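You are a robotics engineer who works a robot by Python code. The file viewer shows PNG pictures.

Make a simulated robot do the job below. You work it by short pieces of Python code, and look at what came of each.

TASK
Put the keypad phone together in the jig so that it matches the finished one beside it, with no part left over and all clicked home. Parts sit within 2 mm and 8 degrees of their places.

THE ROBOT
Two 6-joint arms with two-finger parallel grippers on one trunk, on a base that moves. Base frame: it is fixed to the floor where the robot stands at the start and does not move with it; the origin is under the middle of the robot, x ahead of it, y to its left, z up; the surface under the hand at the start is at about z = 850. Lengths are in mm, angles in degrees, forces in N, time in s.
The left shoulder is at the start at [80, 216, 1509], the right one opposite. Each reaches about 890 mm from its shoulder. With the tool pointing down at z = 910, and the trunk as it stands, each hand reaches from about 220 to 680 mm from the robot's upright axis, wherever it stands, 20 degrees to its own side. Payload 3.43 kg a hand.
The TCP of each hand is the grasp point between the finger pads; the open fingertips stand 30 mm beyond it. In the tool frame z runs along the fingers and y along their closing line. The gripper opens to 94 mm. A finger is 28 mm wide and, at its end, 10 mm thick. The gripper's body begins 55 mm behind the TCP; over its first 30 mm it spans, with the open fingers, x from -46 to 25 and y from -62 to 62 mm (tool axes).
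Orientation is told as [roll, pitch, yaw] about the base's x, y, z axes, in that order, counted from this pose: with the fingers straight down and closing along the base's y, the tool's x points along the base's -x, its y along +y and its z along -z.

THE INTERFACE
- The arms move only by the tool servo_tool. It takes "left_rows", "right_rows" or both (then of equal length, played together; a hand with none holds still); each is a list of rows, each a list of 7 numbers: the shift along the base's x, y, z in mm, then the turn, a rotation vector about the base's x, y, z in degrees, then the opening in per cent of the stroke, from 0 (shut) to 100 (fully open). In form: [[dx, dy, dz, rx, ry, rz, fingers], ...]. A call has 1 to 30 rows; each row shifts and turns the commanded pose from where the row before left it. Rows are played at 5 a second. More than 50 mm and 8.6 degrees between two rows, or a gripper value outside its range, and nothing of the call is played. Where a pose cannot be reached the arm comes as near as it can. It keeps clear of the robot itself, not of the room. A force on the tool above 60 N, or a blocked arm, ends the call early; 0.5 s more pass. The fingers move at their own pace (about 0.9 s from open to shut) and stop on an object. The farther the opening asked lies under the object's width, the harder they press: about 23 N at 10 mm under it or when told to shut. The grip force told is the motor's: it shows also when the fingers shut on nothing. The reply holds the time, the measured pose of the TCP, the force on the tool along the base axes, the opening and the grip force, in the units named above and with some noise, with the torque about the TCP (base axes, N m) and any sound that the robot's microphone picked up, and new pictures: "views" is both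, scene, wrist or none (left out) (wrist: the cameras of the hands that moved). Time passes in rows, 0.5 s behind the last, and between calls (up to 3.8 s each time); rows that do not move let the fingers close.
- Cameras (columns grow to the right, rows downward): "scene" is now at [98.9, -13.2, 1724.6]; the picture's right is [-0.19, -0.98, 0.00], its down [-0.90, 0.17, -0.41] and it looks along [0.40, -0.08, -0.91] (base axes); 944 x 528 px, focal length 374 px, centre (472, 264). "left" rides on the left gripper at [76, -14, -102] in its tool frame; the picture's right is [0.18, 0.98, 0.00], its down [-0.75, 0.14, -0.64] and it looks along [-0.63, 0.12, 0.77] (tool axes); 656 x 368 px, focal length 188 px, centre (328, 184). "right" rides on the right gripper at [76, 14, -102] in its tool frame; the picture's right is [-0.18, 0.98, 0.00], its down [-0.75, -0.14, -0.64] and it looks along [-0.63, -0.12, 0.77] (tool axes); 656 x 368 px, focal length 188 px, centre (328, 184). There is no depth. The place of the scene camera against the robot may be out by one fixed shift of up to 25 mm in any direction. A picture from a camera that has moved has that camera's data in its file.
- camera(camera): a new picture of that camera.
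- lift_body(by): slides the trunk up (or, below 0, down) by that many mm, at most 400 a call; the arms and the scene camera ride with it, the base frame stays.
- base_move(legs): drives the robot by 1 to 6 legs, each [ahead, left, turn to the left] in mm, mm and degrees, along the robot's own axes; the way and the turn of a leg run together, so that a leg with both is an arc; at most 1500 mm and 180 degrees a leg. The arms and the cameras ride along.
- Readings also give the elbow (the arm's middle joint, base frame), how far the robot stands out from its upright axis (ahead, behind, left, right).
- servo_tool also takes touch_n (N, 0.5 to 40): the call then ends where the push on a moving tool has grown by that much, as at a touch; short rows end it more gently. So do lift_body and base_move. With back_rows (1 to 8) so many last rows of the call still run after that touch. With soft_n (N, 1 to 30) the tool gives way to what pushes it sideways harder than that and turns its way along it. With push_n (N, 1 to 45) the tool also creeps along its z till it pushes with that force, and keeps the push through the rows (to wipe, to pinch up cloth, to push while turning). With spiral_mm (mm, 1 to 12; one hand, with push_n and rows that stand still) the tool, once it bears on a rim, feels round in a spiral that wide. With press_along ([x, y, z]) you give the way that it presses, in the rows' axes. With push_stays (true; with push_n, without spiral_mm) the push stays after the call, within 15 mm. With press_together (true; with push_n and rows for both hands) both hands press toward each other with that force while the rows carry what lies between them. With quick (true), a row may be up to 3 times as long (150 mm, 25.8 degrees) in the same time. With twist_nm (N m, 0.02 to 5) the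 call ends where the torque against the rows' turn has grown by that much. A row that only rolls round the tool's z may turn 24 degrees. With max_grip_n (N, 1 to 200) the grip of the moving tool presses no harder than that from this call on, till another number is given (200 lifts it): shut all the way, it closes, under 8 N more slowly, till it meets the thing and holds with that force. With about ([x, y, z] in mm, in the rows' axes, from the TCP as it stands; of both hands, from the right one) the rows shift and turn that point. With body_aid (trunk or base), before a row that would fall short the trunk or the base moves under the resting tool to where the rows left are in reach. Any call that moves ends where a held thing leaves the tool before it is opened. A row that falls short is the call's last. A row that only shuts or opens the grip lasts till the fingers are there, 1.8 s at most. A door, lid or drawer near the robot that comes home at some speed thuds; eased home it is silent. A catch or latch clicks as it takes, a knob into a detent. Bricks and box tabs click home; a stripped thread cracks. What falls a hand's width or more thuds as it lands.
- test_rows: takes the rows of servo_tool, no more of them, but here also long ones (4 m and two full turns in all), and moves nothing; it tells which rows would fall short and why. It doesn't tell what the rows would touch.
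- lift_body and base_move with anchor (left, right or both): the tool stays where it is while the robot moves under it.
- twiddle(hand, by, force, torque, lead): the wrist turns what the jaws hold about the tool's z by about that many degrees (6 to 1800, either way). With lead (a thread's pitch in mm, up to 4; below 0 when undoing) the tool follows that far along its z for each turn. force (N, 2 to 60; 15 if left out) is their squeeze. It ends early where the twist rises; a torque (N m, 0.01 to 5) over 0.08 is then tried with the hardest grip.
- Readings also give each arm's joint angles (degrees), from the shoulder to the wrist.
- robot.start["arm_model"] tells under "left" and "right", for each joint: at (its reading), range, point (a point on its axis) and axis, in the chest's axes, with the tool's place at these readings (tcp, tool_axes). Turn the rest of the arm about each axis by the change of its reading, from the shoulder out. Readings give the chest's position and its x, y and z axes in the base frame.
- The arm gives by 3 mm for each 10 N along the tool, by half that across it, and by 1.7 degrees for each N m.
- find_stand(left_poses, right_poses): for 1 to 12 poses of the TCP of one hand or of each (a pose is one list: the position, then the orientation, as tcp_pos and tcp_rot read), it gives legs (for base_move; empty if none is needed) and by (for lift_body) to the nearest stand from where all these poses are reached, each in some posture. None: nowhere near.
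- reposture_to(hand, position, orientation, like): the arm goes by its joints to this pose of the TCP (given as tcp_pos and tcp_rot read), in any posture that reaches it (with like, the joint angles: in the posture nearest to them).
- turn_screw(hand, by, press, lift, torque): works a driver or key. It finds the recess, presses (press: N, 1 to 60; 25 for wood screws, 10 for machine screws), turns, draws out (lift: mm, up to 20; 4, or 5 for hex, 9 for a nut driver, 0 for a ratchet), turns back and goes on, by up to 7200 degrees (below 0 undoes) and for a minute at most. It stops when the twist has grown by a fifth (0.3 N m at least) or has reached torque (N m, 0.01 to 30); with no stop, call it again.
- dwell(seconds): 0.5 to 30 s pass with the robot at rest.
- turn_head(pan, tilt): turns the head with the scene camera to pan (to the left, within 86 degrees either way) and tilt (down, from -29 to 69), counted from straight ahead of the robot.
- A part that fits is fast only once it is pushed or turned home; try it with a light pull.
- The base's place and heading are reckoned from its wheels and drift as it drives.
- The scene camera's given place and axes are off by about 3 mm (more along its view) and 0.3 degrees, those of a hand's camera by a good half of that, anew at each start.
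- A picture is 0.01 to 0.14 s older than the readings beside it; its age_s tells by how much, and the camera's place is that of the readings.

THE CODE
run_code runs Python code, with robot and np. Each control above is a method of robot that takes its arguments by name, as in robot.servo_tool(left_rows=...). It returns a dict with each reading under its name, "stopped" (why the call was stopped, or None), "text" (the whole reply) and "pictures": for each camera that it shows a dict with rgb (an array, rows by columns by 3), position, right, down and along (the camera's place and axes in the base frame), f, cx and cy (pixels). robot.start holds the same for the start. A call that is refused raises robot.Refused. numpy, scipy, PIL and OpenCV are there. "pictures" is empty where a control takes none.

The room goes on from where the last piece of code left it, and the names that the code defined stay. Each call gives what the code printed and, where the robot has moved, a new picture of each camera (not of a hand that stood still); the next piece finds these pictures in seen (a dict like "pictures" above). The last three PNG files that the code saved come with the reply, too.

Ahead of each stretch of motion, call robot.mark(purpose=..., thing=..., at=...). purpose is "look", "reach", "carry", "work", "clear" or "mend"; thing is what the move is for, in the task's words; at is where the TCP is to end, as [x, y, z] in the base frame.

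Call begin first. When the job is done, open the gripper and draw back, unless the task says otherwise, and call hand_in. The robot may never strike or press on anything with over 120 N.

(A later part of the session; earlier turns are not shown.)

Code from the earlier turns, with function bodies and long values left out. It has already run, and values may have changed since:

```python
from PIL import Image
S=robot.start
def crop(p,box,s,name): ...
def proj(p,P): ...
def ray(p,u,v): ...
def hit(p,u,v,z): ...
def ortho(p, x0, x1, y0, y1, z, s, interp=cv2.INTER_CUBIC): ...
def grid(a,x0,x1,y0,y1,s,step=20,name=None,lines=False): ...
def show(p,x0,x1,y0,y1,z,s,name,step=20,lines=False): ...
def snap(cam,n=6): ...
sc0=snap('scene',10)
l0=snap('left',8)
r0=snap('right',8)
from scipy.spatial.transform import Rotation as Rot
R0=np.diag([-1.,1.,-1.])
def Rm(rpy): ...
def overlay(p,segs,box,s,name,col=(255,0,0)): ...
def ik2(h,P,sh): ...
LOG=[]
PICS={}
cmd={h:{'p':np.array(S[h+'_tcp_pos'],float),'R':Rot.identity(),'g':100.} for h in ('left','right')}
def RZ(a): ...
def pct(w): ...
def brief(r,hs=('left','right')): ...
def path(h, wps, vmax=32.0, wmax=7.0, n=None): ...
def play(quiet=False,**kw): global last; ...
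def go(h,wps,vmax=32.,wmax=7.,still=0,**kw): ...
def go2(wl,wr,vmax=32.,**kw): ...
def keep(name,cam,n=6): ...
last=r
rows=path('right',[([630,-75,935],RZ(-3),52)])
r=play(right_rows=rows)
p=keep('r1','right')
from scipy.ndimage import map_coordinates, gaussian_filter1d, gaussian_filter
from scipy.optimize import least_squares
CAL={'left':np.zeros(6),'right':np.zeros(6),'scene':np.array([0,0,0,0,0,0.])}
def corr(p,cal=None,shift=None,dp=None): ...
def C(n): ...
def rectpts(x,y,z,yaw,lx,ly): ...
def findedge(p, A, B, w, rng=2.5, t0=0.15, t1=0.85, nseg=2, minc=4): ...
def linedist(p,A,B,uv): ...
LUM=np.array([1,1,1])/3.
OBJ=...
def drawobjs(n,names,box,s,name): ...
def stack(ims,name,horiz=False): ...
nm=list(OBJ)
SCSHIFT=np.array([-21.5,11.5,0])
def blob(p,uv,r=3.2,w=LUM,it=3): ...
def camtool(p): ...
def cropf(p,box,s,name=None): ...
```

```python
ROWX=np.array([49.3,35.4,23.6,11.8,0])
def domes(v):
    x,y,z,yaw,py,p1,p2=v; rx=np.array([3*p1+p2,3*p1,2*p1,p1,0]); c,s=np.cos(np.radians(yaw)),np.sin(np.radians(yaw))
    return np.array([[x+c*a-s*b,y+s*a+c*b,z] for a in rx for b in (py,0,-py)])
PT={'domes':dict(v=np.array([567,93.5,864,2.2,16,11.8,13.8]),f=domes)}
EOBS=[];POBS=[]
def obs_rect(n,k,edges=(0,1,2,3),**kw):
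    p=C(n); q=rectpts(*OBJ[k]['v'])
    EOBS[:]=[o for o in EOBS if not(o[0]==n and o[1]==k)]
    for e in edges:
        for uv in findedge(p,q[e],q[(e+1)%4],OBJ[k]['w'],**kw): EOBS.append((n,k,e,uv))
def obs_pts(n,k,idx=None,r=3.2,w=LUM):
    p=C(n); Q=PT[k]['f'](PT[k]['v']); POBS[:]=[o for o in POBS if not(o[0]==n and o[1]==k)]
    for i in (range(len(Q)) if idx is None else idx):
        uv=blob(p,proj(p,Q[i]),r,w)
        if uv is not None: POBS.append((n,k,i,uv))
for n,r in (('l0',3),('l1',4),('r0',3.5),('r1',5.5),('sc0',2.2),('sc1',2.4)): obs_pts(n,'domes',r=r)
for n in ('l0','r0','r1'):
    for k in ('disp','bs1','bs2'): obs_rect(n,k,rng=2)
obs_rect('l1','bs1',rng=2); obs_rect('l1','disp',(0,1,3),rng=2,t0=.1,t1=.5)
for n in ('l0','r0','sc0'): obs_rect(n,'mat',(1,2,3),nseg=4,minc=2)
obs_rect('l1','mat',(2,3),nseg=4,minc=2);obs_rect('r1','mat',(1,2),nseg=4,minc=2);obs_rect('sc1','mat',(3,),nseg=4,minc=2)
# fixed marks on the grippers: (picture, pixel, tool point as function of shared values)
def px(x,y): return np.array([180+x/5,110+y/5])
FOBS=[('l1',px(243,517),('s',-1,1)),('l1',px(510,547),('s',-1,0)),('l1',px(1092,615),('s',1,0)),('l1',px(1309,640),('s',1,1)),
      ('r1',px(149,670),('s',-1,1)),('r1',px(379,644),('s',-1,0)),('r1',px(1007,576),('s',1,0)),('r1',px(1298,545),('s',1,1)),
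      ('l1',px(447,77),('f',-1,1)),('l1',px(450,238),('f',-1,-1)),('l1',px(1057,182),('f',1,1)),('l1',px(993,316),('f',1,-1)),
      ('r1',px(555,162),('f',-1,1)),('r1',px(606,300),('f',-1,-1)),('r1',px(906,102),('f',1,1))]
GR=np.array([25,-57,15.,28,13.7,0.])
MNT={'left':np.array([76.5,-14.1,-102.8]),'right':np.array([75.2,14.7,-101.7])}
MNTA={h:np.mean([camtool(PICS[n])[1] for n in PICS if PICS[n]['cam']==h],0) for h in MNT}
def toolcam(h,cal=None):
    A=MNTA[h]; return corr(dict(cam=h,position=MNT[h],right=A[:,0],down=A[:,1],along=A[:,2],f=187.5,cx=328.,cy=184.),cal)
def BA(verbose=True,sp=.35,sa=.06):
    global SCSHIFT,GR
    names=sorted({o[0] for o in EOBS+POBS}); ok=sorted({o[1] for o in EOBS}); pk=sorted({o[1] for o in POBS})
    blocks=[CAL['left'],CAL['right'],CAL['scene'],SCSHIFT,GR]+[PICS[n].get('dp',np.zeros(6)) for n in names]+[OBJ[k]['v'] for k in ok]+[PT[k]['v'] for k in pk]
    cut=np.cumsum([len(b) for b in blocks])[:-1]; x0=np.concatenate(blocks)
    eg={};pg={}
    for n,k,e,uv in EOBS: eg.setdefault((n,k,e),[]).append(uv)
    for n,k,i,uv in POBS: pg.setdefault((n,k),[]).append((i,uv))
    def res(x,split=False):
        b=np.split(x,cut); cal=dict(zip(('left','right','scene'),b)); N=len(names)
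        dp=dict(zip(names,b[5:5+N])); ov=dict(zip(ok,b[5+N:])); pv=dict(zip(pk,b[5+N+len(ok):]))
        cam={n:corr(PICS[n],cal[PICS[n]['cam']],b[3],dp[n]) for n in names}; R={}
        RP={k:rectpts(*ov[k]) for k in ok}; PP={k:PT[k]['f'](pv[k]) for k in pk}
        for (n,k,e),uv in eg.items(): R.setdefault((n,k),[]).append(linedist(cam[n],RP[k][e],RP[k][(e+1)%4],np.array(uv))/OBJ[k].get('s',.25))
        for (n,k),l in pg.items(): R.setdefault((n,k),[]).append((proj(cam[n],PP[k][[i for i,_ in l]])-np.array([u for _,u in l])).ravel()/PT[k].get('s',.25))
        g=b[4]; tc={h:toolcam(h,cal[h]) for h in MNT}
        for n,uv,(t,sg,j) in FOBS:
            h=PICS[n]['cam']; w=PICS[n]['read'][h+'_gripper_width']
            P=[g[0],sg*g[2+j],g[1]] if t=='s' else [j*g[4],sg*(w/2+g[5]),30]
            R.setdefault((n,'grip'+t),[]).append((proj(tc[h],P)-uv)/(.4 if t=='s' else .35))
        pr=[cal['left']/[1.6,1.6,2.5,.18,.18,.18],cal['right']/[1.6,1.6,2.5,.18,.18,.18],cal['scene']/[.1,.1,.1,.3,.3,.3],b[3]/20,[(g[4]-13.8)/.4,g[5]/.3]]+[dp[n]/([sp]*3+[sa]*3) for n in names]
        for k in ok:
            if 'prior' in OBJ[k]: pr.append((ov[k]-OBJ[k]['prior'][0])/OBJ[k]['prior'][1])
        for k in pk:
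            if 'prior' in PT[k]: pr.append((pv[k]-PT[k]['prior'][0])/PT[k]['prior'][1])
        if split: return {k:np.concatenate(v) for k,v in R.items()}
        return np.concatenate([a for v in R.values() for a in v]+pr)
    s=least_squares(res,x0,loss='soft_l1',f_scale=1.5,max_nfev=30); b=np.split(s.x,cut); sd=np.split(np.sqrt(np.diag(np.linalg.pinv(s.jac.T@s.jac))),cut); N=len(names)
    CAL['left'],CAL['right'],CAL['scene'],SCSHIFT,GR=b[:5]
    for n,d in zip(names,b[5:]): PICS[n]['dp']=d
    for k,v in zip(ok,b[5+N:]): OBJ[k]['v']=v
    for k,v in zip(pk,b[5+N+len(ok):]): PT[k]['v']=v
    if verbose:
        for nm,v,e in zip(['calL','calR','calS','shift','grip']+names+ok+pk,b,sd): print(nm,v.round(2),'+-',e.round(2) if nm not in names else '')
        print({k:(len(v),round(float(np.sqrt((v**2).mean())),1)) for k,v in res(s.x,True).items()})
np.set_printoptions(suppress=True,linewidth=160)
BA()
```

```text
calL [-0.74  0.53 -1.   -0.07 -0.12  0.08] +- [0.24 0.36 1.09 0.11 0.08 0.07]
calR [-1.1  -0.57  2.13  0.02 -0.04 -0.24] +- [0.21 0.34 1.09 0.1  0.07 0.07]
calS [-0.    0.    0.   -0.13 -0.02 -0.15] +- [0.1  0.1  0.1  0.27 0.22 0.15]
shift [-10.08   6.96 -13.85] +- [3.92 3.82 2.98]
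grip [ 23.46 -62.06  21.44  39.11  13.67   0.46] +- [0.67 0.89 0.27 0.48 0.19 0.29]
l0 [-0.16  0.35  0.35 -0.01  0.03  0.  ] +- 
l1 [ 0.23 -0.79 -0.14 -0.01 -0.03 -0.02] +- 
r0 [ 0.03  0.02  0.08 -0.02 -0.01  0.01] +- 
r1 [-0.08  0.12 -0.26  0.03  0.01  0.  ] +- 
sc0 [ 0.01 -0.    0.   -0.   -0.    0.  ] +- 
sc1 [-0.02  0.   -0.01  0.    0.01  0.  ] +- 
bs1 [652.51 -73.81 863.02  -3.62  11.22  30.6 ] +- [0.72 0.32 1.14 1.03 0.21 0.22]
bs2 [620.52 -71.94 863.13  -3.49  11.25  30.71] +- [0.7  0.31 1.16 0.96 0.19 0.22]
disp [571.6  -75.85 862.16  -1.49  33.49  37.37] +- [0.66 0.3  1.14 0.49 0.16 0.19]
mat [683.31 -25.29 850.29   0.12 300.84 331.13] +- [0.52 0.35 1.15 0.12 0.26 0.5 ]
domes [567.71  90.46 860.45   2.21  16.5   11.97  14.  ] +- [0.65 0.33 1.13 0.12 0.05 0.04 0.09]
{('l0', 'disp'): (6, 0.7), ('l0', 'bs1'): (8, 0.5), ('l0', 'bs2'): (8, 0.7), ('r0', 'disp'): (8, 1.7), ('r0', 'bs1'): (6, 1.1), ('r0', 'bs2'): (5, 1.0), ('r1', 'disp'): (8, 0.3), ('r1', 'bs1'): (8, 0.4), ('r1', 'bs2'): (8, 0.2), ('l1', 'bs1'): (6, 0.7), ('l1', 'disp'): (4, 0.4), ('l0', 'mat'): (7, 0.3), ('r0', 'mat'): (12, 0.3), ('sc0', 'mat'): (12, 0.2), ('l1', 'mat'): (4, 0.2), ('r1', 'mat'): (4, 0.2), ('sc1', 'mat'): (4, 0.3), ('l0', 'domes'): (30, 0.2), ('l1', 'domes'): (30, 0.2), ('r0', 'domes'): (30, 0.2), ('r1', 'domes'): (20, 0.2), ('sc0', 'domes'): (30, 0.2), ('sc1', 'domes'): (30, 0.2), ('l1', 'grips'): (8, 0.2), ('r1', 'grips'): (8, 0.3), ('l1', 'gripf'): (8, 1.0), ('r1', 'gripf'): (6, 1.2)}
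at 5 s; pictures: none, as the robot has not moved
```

```python
def px0(x,y): return np.array([170+x/5,100+y/5])
FOBS+=[('r0',px0(481,237),('f',-1,1)),('r0',px0(538,371),('f',-1,-1)),('r0',px0(1100,128),('f',1,1)),('r0',px0(1101,290),('f',1,-1))]
OBJ['mat']['v']=np.array([608,-25.3,850.3,.1,150,331.]); obs_rect('l0','mat',nseg=4,minc=2); obs_rect('r0','mat',(1,2,3),nseg=4,minc=2);obs_rect('sc0','mat',nseg=4,minc=2)
BA()
def toolpose(n):
    p=C(n); t=toolcam(p['cam']); A=np.stack([p['right'],p['down'],p['along']],1); B=np.stack([t['right'],t['down'],t['along']],1)
    R=A@B.T; return p['position']-R@t['position'],R
def rpy(R): return Rot.from_matrix(R@R0).as_euler('xyz',degrees=True)
def boxsegs(x,y,z,yaw,lx,ly,t):
    a=rectpts(x,y,z,yaw,lx,ly); b=a-[0,0,t]
    return [np.vstack([a,a[:1]]),np.vstack([b,b[:1]])]
def fingersegs(n):
    T,R=toolpose(n); w=PICS[n]['read'][PICS[n]['cam']+'_gripper_width']/2+GR[5]; return [np.array([[-14,w*s,30],[14,w*s,30],[14,(w+8)*s,30]])@R.T+T for s in (1,-1)]
for n in ('r1','l1'):
    T,R=toolpose(n); print(n,T.round(2),rpy(R).round(2),PICS[n]['cmd']['p'])
b=(OBJ['bs1']['v']+OBJ['bs2']['v'])/2; print(b)
sg=boxsegs(b[0],b[1],b[2],b[3],50,34,4.5)
stack([overlay(C('l1'),sg,(45,55,135,130),10,None),cropf(PICS['l1'],(45,55,135,130),10)],'a.png',True)
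overlay(C('r1'),sg+fingersegs('r1'),(270,95,390,185),10,'b.png')
```

```text
calL [-0.61  0.49 -1.72 -0.12 -0.15  0.09] +- [0.23 0.34 1.07 0.11 0.08 0.06]
calR [-1.16 -0.56  1.33  0.05 -0.07 -0.22] +- [0.2  0.33 1.05 0.1  0.07 0.06]
calS [-0.    0.    0.   -0.23  0.02 -0.12] +- [0.1  0.1  0.1  0.26 0.22 0.13]
shift [ -8.88   7.57 -12.37] +- [3.66 3.82 2.91]
grip [ 23.97 -62.66  21.43  39.1   13.68   0.56] +- [0.61 0.82 0.27 0.48 0.15 0.3 ]
l0 [-0.23  0.37  0.32 -0.02  0.04  0.01] +- 
l1 [ 0.21 -0.81 -0.17 -0.01 -0.03 -0.02] +- 
r0 [ 0.04  0.04  0.11 -0.01 -0.02  0.  ] +- 
r1 [-0.02  0.09 -0.25  0.03 -0.    0.  ] +- 
sc0 [ 0.02  0.    0.01 -0.   -0.    0.  ] +- 
sc1 [-0.03  0.   -0.01  0.    0.01  0.  ] +- 
bs1 [652.02 -73.86 863.65  -3.68  11.22  30.59] +- [0.7  0.32 1.12 1.02 0.21 0.22]
bs2 [620.03 -71.97 863.74  -3.54  11.25  30.72] +- [0.67 0.31 1.15 0.96 0.19 0.22]
disp [571.1  -75.85 862.75  -1.52  33.5   37.38] +- [0.63 0.3  1.12 0.49 0.16 0.19]
mat [607.98 -25.49 850.92   0.01 151.15 331.11] +- [0.68 0.31 1.13 0.11 0.41 0.5 ]
domes [567.3   90.46 861.06   2.17  16.5   11.97  14.  ] +- [0.64 0.34 1.11 0.11 0.05 0.04 0.09]
{('l0', 'disp'): (6, 0.7), ('l0', 'bs1'): (8, 0.5), ('l0', 'bs2'): (8, 0.7), ('r0', 'disp'): (8, 1.7), ('r0', 'bs1'): (6, 1.2), ('r0', 'bs2'): (5, 1.0), ('r1', 'disp'): (8, 0.3), ('r1', 'bs1'): (8, 0.4), ('r1', 'bs2'): (8, 0.2), ('l1', 'bs1'): (6, 0.7), ('l1', 'disp'): (4, 0.4), ('l1', 'mat'): (4, 0.3), ('r1', 'mat'): (4, 0.2), ('sc1', 'mat'): (4, 0.3), ('l0', 'mat'): (11, 0.8), ('r0', 'mat'): (12, 0.3), ('sc0', 'mat'): (16, 0.6), ('l0', 'domes'): (30, 0.2), ('l1', 'domes'): (30, 0.2), ('r0', 'domes'): (30, 0.2), ('r1', 'domes'): (20, 0.2), ('sc0', 'domes'): (30, 0.2), ('sc1', 'domes'): (30, 0.2), ('l1', 'grips'): (8, 0.2), ('r1', 'grips'): (8, 0.3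), ('l1', 'gripf'): (8, 1.1), ('r1', 'gripf'): (6, 1.3), ('r0', 'gripf'): (8, 1.5)}
r1 [630.55 -75.11 934.39] [ 0.16  0.32 -3.  ] [630. -75. 935.]
l1 [605.56 200.01 988.51] [0.02 0.02 0.07] [605.8 199.3 987.1]
[636.02749194 -72.91370957 863.69203224  -3.60936407  11.2352767   30.65420666]
at 5 s; pictures: a.png, b.png
```

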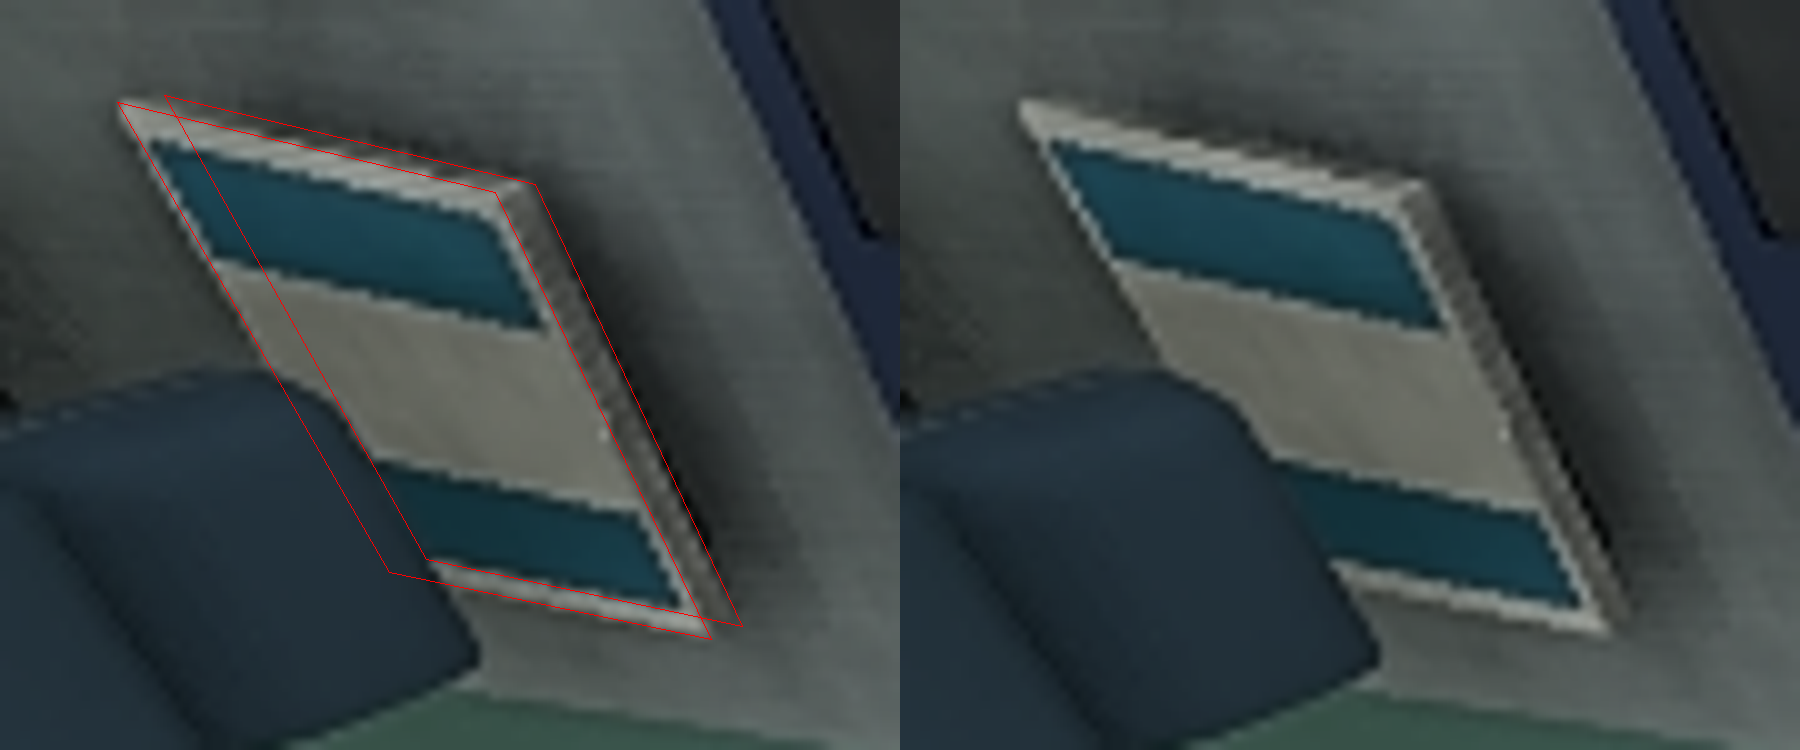

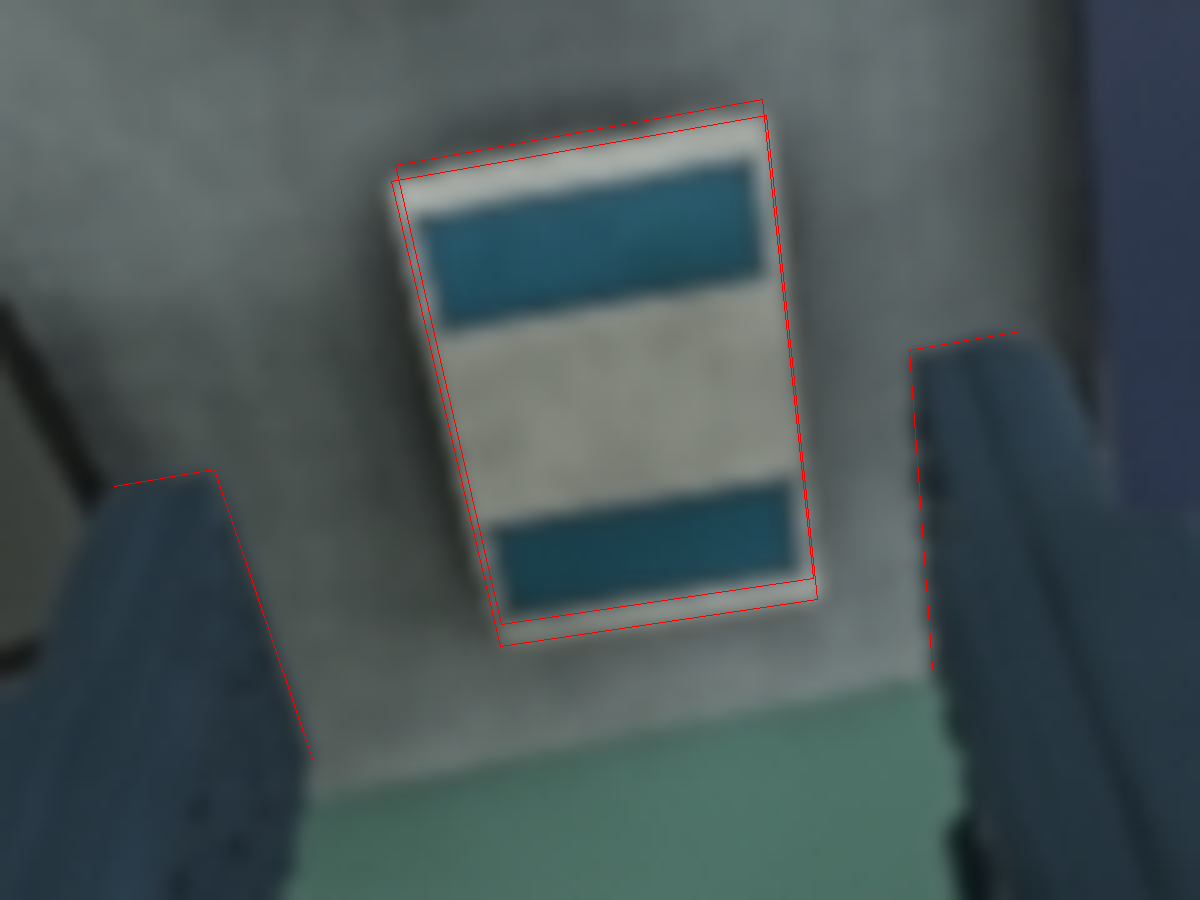

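```python
robot.mark(purpose='reach',thing='battery',at=[635.5,-72.8,891.4])
r=go('right',[([635.5,-72.8,905],RZ(-3.6),43),([635.5,-72.8,891.4],None,42)],vmax=14,still=1)
keep('r2','right')
for k in ('disp','bs1','bs2'): obs_rect('r2',k,rng=2.5)
obs_rect('r2','mat',(1,2),nseg=4,minc=2); obs_pts('r2','domes',range(6),r=6)
BA(False); T,R=toolpose('r2'); print(T.round(2),rpy(R).round(2),(OBJ['bs1']['v']+OBJ['bs2']['v'])/2,camtool(PICS['r2'])[0],PICS['r2']['dp'])
b=(OBJ['bs1']['v']+OBJ['bs2']['v'])/2
overlay(C('r2'),boxsegs(b[0],b[1],b[2],b[3],50,34,4.5)+fingersegs('r2'),(270,95,390,195),9,'b.png')
```

```text
t=6.6 stop=None
 right p=[636.0, -72.6, 890.8] r=[0.2, 0.1, -3.4] F=[-0.1, 0.3, -0.6] T=[-0.01, 0.01, -0.02] w=43.1 gf=0.1
 chest [-0.2, -0.2, 1424.3] | right joints allow a turn about the tool's z of: [150.0, -190.0]
[636.3  -72.73 891.77] [ 0.08  0.14 -3.54] [636.26121252 -73.03133035 863.60509458  -3.55075432  11.26426143  30.80623441] [  74.46524582   14.77804958 -102.61923024] [-0.31326349  0.22910426  0.07591485 -0.00208065  0.01232542  0.02050996]
at 7 s; pictures: scene, right, b.png
```

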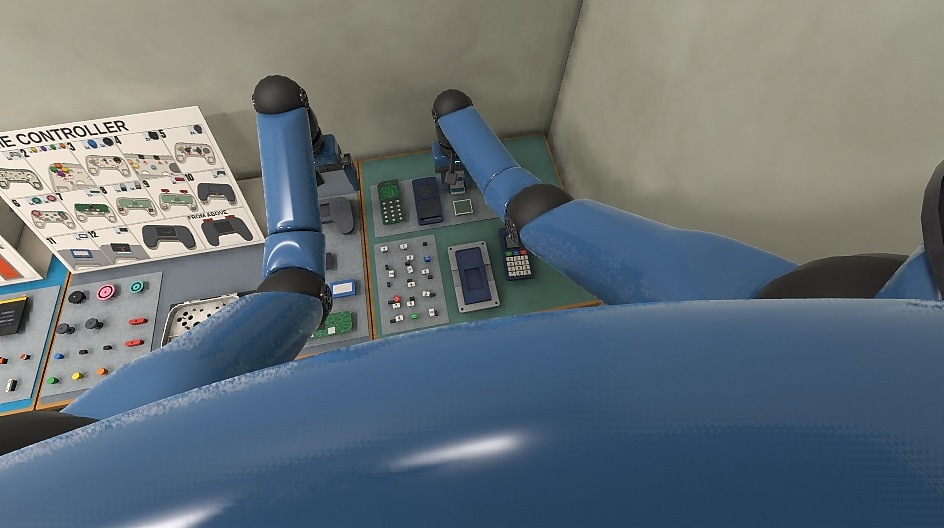

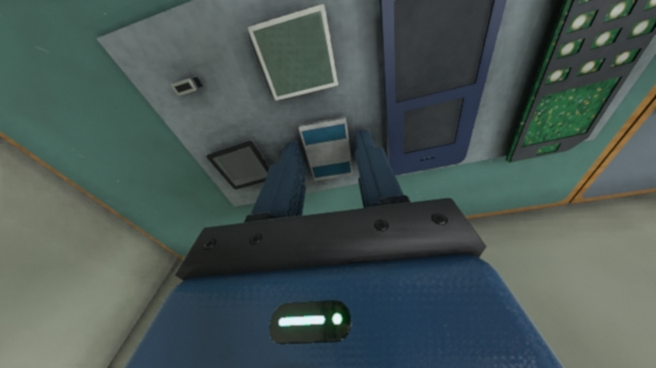

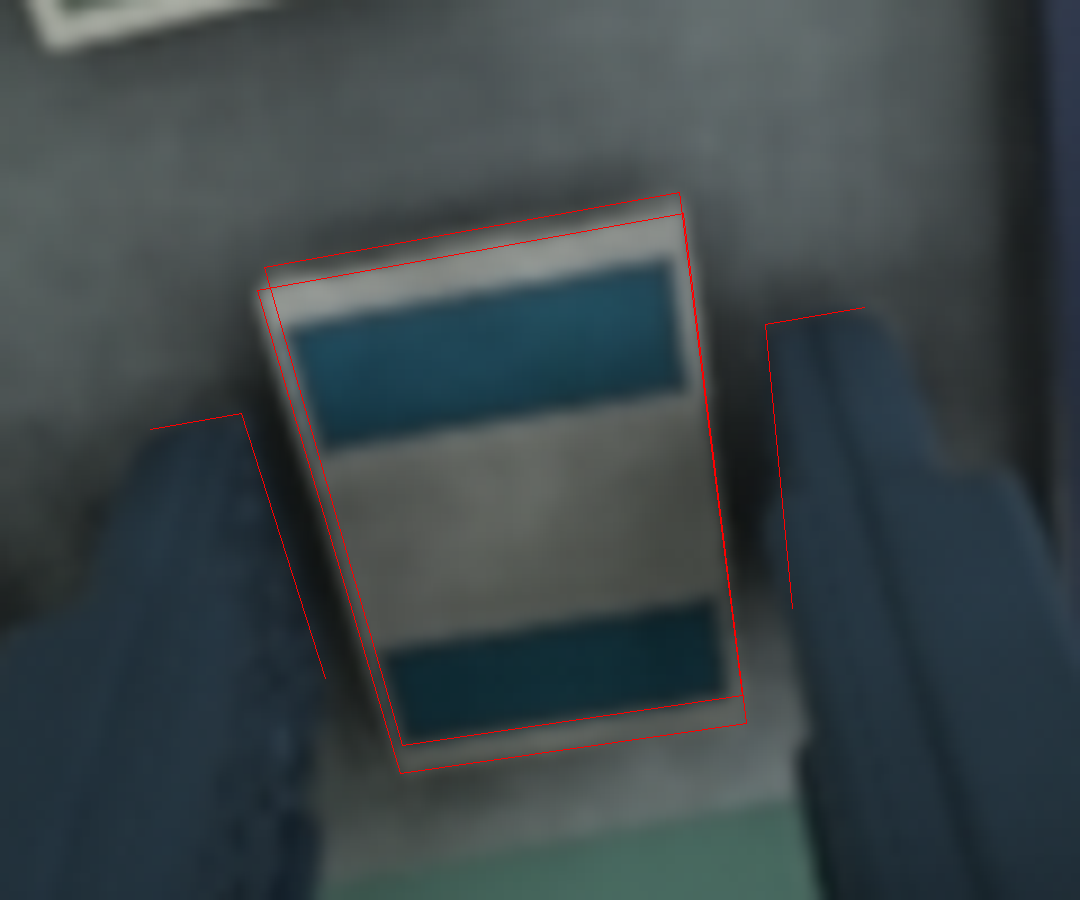

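```python
def close(h,f=8,dz=0,**kw):
    g=cmd[h]['g']; rows=([[0,0,dz,0,0,0,g]] if dz else [])+[[0,0,0,0,0,0,0],[0,0,0,0,0,0,0]]
    return play(**{h+'_rows':rows},max_grip_n=f,**kw)
r=close('right',8,-0.9)
keep('r3','right')
overlay(C('r3'),boxsegs(b[0],b[1],b[2],b[3],50,34,4.5)+fingersegs('r3'),(270,95,390,195),9,'b.png')
show(C('sc1'),310,490,-130,-10,862,6,'a.png',10)
```

```text
t=8.2 stop=None
 right p=[636.1, -72.6, 889.7] r=[0.1, 0.2, -3.4] F=[1.0, -0.4, -0.5] T=[0.0, 0.0, 0.0] w=33.5 gf=6.3
 chest [-0.1, -0.2, 1424.3] | right joints allow a turn about the tool's z of: [150.0, -190.0]
at 8 s; pictures: scene, right, b.png, a.png
```

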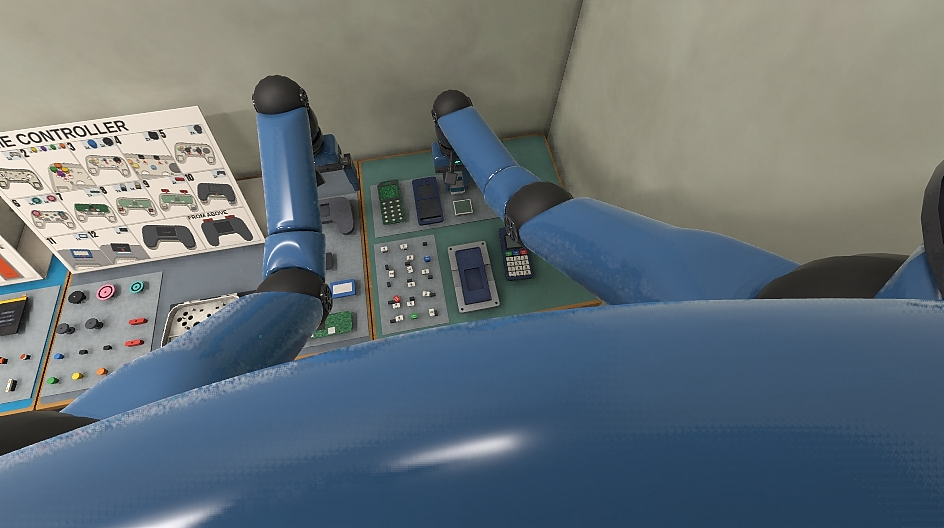

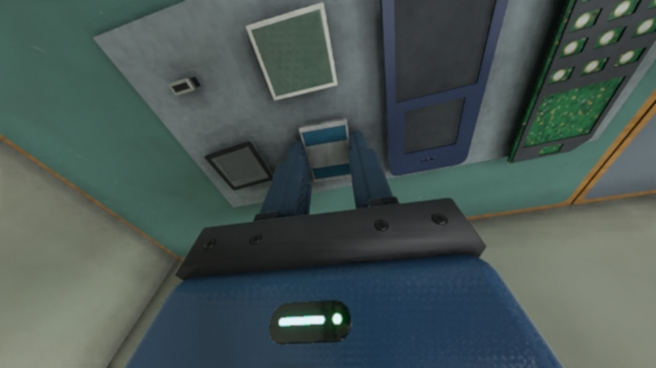

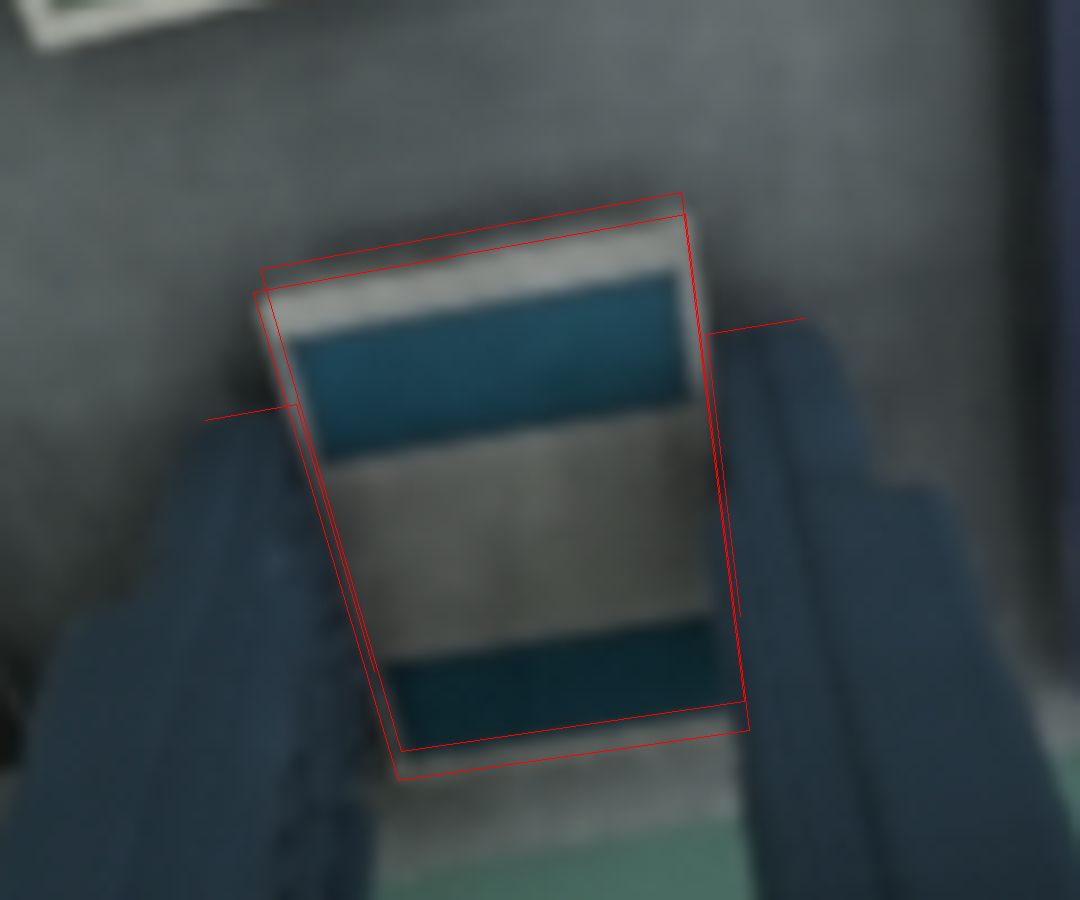

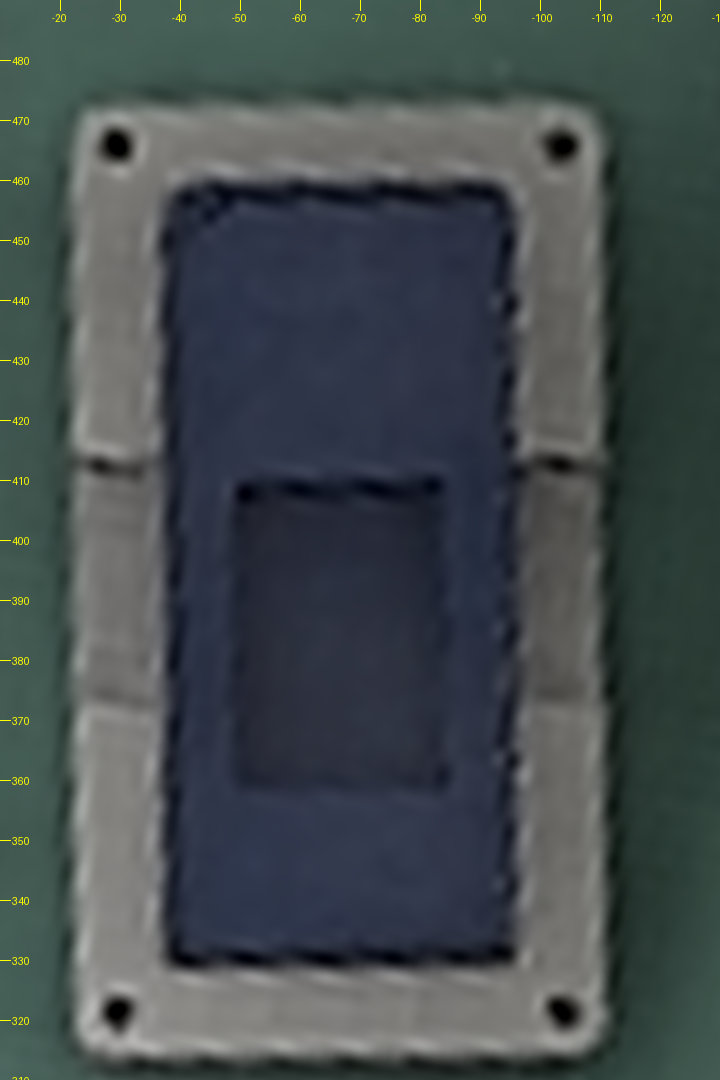

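```python
robot.mark(purpose='carry',thing='battery',at=[384,-67,893])
r=go('right',[([635.5,-72.8,922],None,None),([600,-72,935],None,None),([388,-67,935],RZ(0),None)],vmax=28,still=1)
keep('r4','right'); keep('sc2','scene')
print(camtool(PICS['r4'])[0])
show(C('r4'),300,500,-230,20,862,5,'a.png',10)
cropf(PICS['r4'],(230,0,450,210),6,'b.png')
```

```text
t=11.2 stop=None
 right p=[388.5, -68.4, 935.2] r=[-0.2, 0.1, -0.1] F=[-0.1, -0.3, -0.2] T=[0.04, -0.02, 0.02] w=33.5 gf=6.2
 chest [-0.1, -0.2, 1424.3] | right joints allow a turn about the tool's z of: [140.0, -190.0]
[  75.60432276   15.91688056 -100.72437289]
at 11 s; pictures: scene, right, a.png, b.png
```

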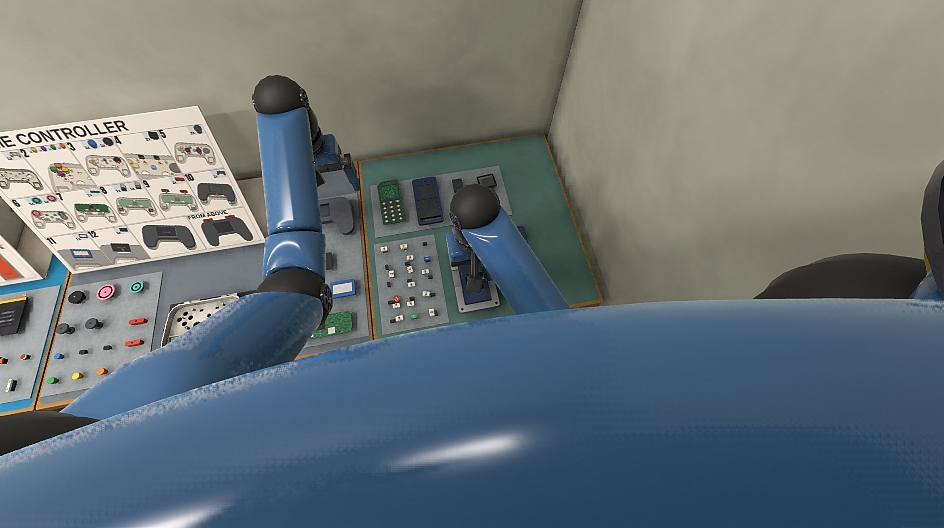

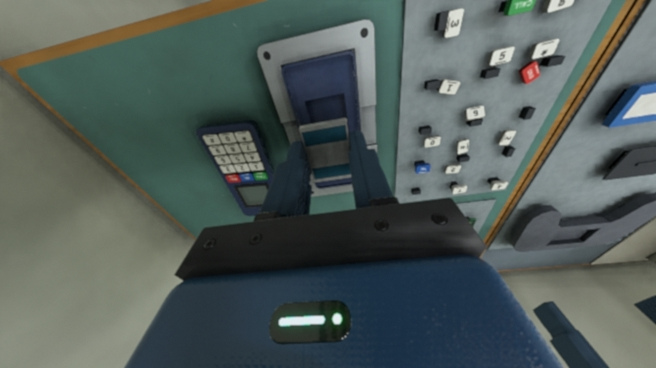

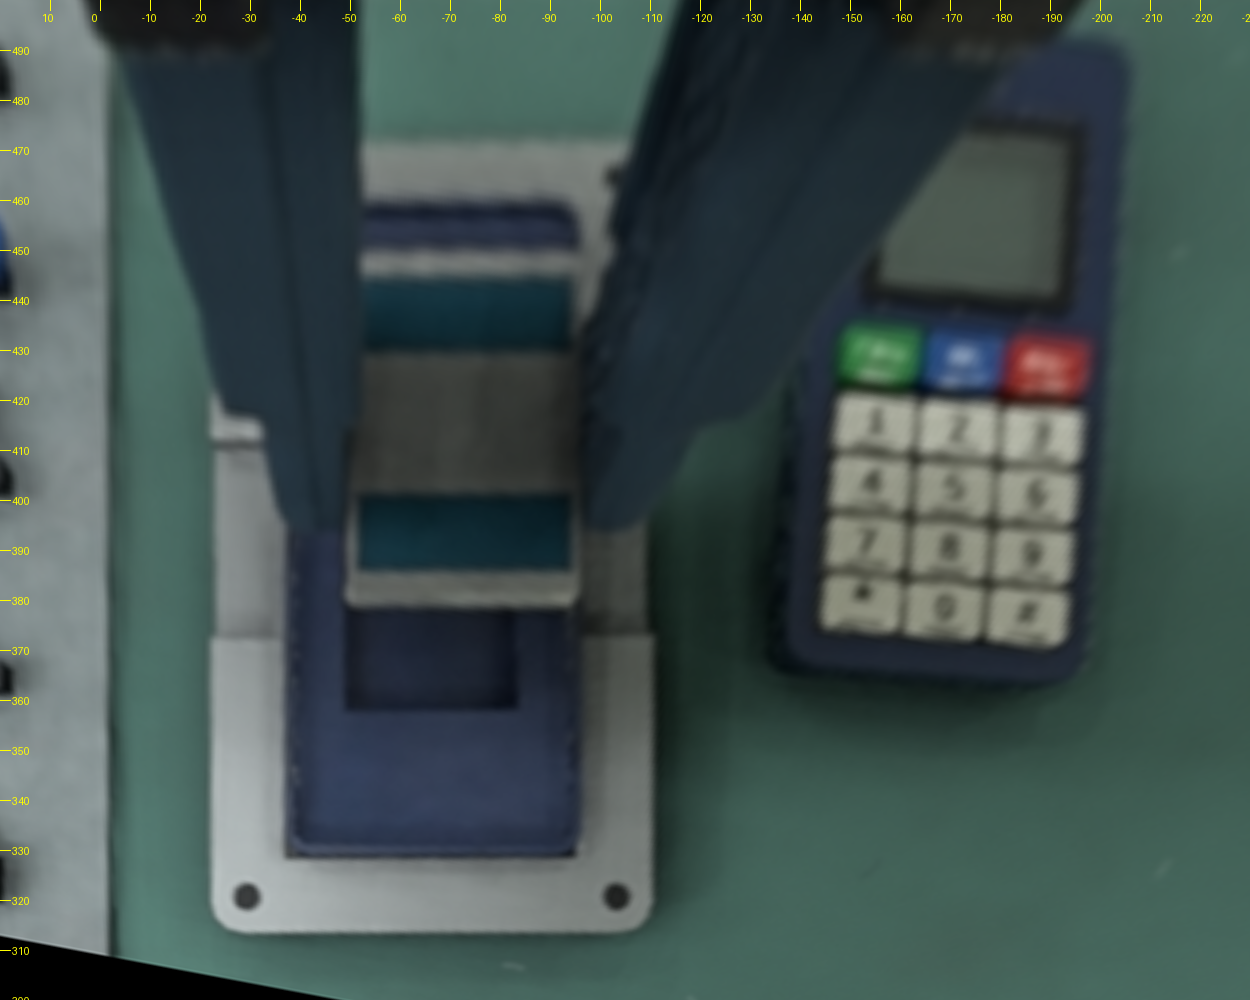

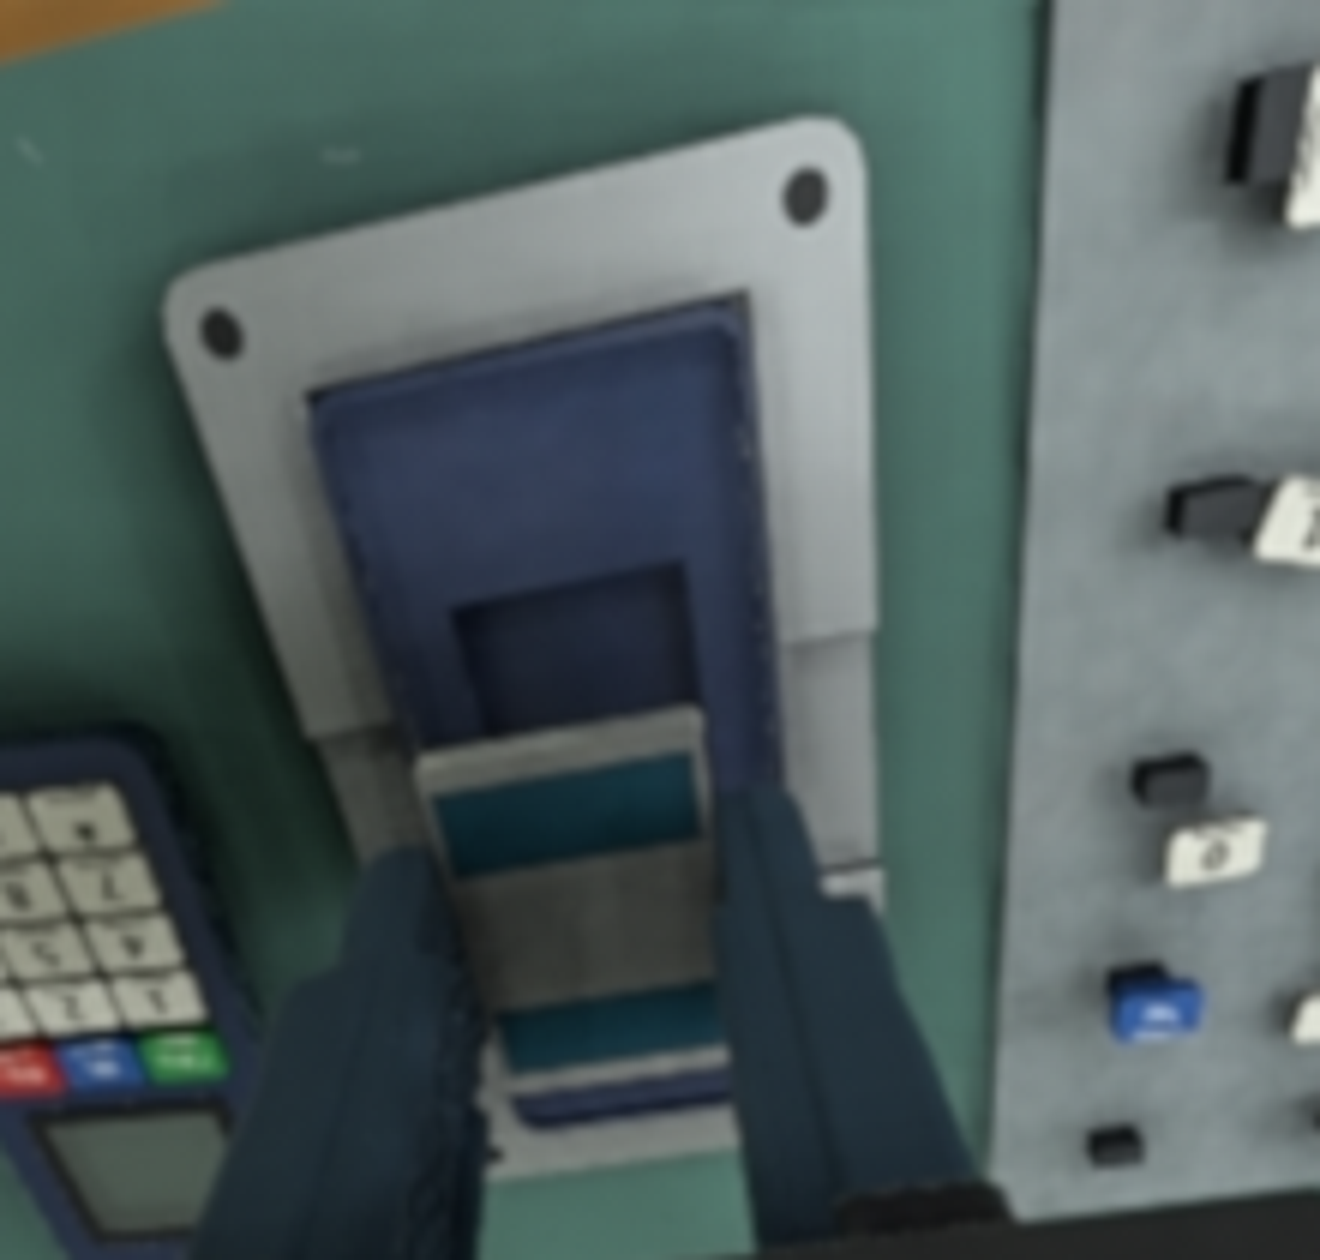

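```python
def scr(v): return rectpts(*v)
PT['screws']=dict(v=np.array([393.3,-66.4,862,0,144.4,74.]),f=scr)
for n in ('sc0','sc1'): obs_pts(n,'screws',r=2.2,w=-LUM)
obs_pts('r4','screws',(2,3),r=7,w=-LUM)
OBJ['jig']=dict(v=np.array([393.3,-66.4,862,0,158.4,88.]),w=np.array([-1,0.5,0]))
obs_rect('r4','jig',(1,3),t0=.08,t1=.3,nseg=1)
p=C('r4'); q=rectpts(*OBJ['jig']['v']); EOBS[:]=[o for o in EOBS if not(o[0]=='r4' and o[1]=='jig')]
def obs_edge(n,k,e,t0,t1,nseg=1,w=None,**kw):
    q=rectpts(*OBJ[k]['v'])
    for uv in findedge(C(n),q[e],q[(e+1)%4],OBJ[k]['w'] if w is None else w,t0=t0,t1=t1,nseg=nseg,**kw): EOBS.append((n,k,e,uv))
obs_edge('r4','jig',1,.68,.93,2);obs_edge('r4','jig',3,.07,.32,2);obs_edge('r4','jig',2,.1,.9,3);obs_edge('r4','jig',0,.4,.85,2)
for n in ('sc0','sc1'):
    obs_edge(n,'jig',0,.1,.9,3); obs_edge(n,'jig',1,.07,.32,2);obs_edge(n,'jig',1,.68,.93,2);obs_edge(n,'jig',3,.07,.32,2);obs_edge(n,'jig',3,.68,.93,2)
OBJ['rec']=dict(v=np.array([384,-66.4,860,0,51,35.]),w=np.array([0,0,1.]),prior=(np.array([384,-66.4,860,0,51,35.]),np.array([9,9,9,.3,1,1])))
obs_edge('r4','rec',2,.15,.85,3,minc=1);obs_edge('r4','rec',1,.68,.92,1,minc=1);obs_edge('r4','rec',3,.08,.32,1,minc=1)
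for n in ('sc0','sc1'):
    for e in range(4): obs_edge(n,'rec',e,.15,.85,2,minc=1,rng=1.5)
obs_pts('sc2','domes',r=2.4)
BA()
T,R=toolpose('r4'); print(T.round(2),rpy(R).round(2),cmd['right']['p'])
def fit_inhand(n,rects,v0,free=(0,1,2,3),it=2,rng=2.5,world=False):
    # rects: list of (dx,dy,dz,lx,ly,w,edges); pose x,y,z,yaw,roll,pitch in an upright frame fixed to the tool (or in the base frame)
    p=C(n)
    if not world:
        t=toolcam(p['cam']); p=dict(p); p.update({k:R0@t[k] for k in ('position','right','down','along')})
    v=np.r_[np.array(v0,float),np.zeros(6-len(v0))]; free=list(free)
    def pts(v,rc): return Rot.from_euler('xyz',[v[4],v[5],v[3]],degrees=True).apply(rectpts(rc[0],rc[1],rc[2],0,rc[3],rc[4]))+v[:3]
    for i in range(it):
        ob=[]
        for rc in rects:
            q=pts(v,rc)
            for e in rc[6]:
                e,t0,t1=e if isinstance(e,tuple) else (e,.15,.85)
                ob+=[(rc,e,uv) for uv in findedge(p,q[e],q[(e+1)%4],rc[5],rng=rng,minc=1.5,t0=t0,t1=t1)]
        def res(x):
            u=v.copy();u[free]=x; return np.array([linedist(p,pts(u,rc)[e],pts(u,rc)[(e+1)%4],uv) for rc,e,uv in ob])
        s=least_squares(res,v[free],loss='soft_l1',f_scale=.3); v[free]=s.x
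    print(n,'fit',v.round(2),'n',len(ob),'rms',np.sqrt((s.fun**2).mean()).round(2))
    return v,p,[np.vstack([pts(v,rc),pts(v,rc)[:1]]) for rc in rects]
RED=np.array([1,0,0.])
BAT=[(16,0,0,11.26,30.8,RED,(0,1,2)),(-16,0,0,11.26,30.8,RED,(0,1,2,3))]
for n in ('r2','r3','r4'): v,pp,sg=fit_inhand(n,BAT,[0,0,-27.2,0])
v,pp,sg=fit_inhand('r4',BAT,[0,0,-27.2,0],free=(0,1,2,3,5))
drawobjs('r4',['jig','rec'],(230,0,450,210),6,'b.png')
show(C('r4'),300,520,-5,145,856,6,'a.png',10)
```

```text
calL [-0.67  0.4  -1.81 -0.15 -0.13  0.08] +- [0.21 0.33 1.05 0.11 0.07 0.06]
calR [-1.12 -0.68  1.24 -0.   -0.08 -0.24] +- [0.19 0.3  1.04 0.09 0.06 0.06]
calS [-0.    0.    0.   -0.11 -0.02 -0.05] +- [0.1  0.1  0.1  0.2  0.17 0.09]
shift [-11.29   7.23 -13.25] +- [2.69 2.69 2.46]
grip [ 23.91 -62.57  21.5   39.23  13.69   0.58] +- [0.59 0.8  0.26 0.46 0.15 0.29]
l0 [-0.22  0.36  0.35 -0.01  0.04  0.  ] +- 
l1 [ 0.25 -0.75 -0.16 -0.01 -0.03 -0.02] +- 
r0 [ 0.   -0.07  0.14 -0.03 -0.01 -0.01] +- 
r1 [ 0.12 -0.01 -0.46  0.03 -0.01 -0.  ] +- 
r2 [-0.37  0.23  0.01 -0.    0.02  0.02] +- 
r4 [ 0.17 -0.    0.08  0.   -0.02  0.  ] +- 
sc0 [ 0.02 -0.    0.01 -0.   -0.01  0.  ] +- 
sc1 [-0.02  0.   -0.    0.01  0.01 -0.  ] +- 
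sc2 [-0.01  0.   -0.01 -0.    0.01  0.  ] +- 
bs1 [652.25 -74.01 863.45  -3.52  11.21  30.76] +- [0.65 0.27 1.04 0.79 0.16 0.17]
bs2 [620.21 -72.08 863.52  -3.58  11.32  30.88] +- [0.64 0.26 1.06 0.69 0.14 0.16]
disp [571.28 -76.01 862.47  -1.41  33.6   37.51] +- [0.6  0.25 1.04 0.32 0.12 0.14]
jig [392.81 -66.24 862.12   0.17 158.22  88.35] +- [0.67 0.37 1.33 0.14 0.65 0.37]
mat [608.22 -25.62 850.52  -0.   151.37 331.38] +- [0.64 0.27 1.02 0.1  0.38 0.42]
rec [385.62 -66.6  856.34  -0.01  52.29  35.86] +- [1.06 0.43 2.84 0.27 0.46 0.44]
domes [567.45  90.39 860.71   2.2   16.53  11.98  14.03] +- [0.61 0.29 1.02 0.1  0.04 0.03 0.07]
screws [393.02 -66.45 861.81  -0.01 144.34  74.1 ] +- [0.7  0.38 1.58 0.12 0.58 0.46]
{('l0', 'disp'): (6, 0.6), ('l0', 'bs1'): (8, 0.4), ('l0', 'bs2'): (8, 0.6), ('r0', 'disp'): (8, 1.8), ('r0', 'bs1'): (6, 1.2), ('r0', 'bs2'): (5, 1.1), ('r1', 'disp'): (8, 0.1), ('r1', 'bs1'): (8, 0.5), ('r1', 'bs2'): (8, 0.4), ('l1', 'bs1'): (6, 0.7), ('l1', 'disp'): (4, 0.3), ('l1', 'mat'): (4, 0.3), ('r1', 'mat'): (4, 0.4), ('sc1', 'mat'): (4, 0.3), ('l0', 'mat'): (11, 0.8), ('r0', 'mat'): (12, 0.3), ('sc0', 'mat'): (16, 0.6), ('r2', 'disp'): (8, 0.3), ('r2', 'bs1'): (8, 0.3), ('r2', 'bs2'): (8, 0.3), ('r2', 'mat'): (4, 0.2), ('r4', 'jig'): (9, 0.3), ('sc0', 'jig'): (11, 0.2), ('sc1', 'jig'): (11, 0.1), ('r4', 'rec'): (5, 0.4), ('sc0', 'rec'): (8, 0.3), ('sc1', 'rec'): (8, 0.3), ('l0', 'domes'): (30, 0.2), ('l1', 'domes'): (30, 0.2), ('r0', 'domes'): (30, 0.3), ('r1', 'domes'): (20, 0.2), ('sc0', 'domes'): (30, 0.2), ('sc1', 'domes'): (30, 0.2), ('r2', 'domes'): (12, 0.5), ('sc0', 'screws'): (8, 0.3), ('sc1', 'screws'): (8, 0.1), ('r4', 'screws'): (4, 0.2), ('sc2', 'domes'): (30, 0.2), ('l1', 'grips'): (8, 0.2), ('r1', 'grips'): (8, 0.3), ('l1', 'gripf'):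 (8, 1.1), ('r1', 'gripf'): (6, 1.2), ('r0', 'gripf'): (8, 1.5)}
[388.13 -67.46 934.25] [-0.25  0.15 -0.23] [388. -67. 935.]
r2 fit [ -0.3   -0.26 -27.55   0.11   0.     0.  ] n 14 rms 0.05
r3 fit [ -0.09   0.04 -25.62   0.11   0.     0.  ] n 14 rms 0.05
r4 fit [ -0.09  -0.12 -25.58  -0.33   0.     0.  ] n 14 rms 0.13
r4 fit [ -0.19  -0.09 -25.4   -0.33   0.     0.26] n 14 rms 0.13
at 11 s; pictures: b.png, a.png
```

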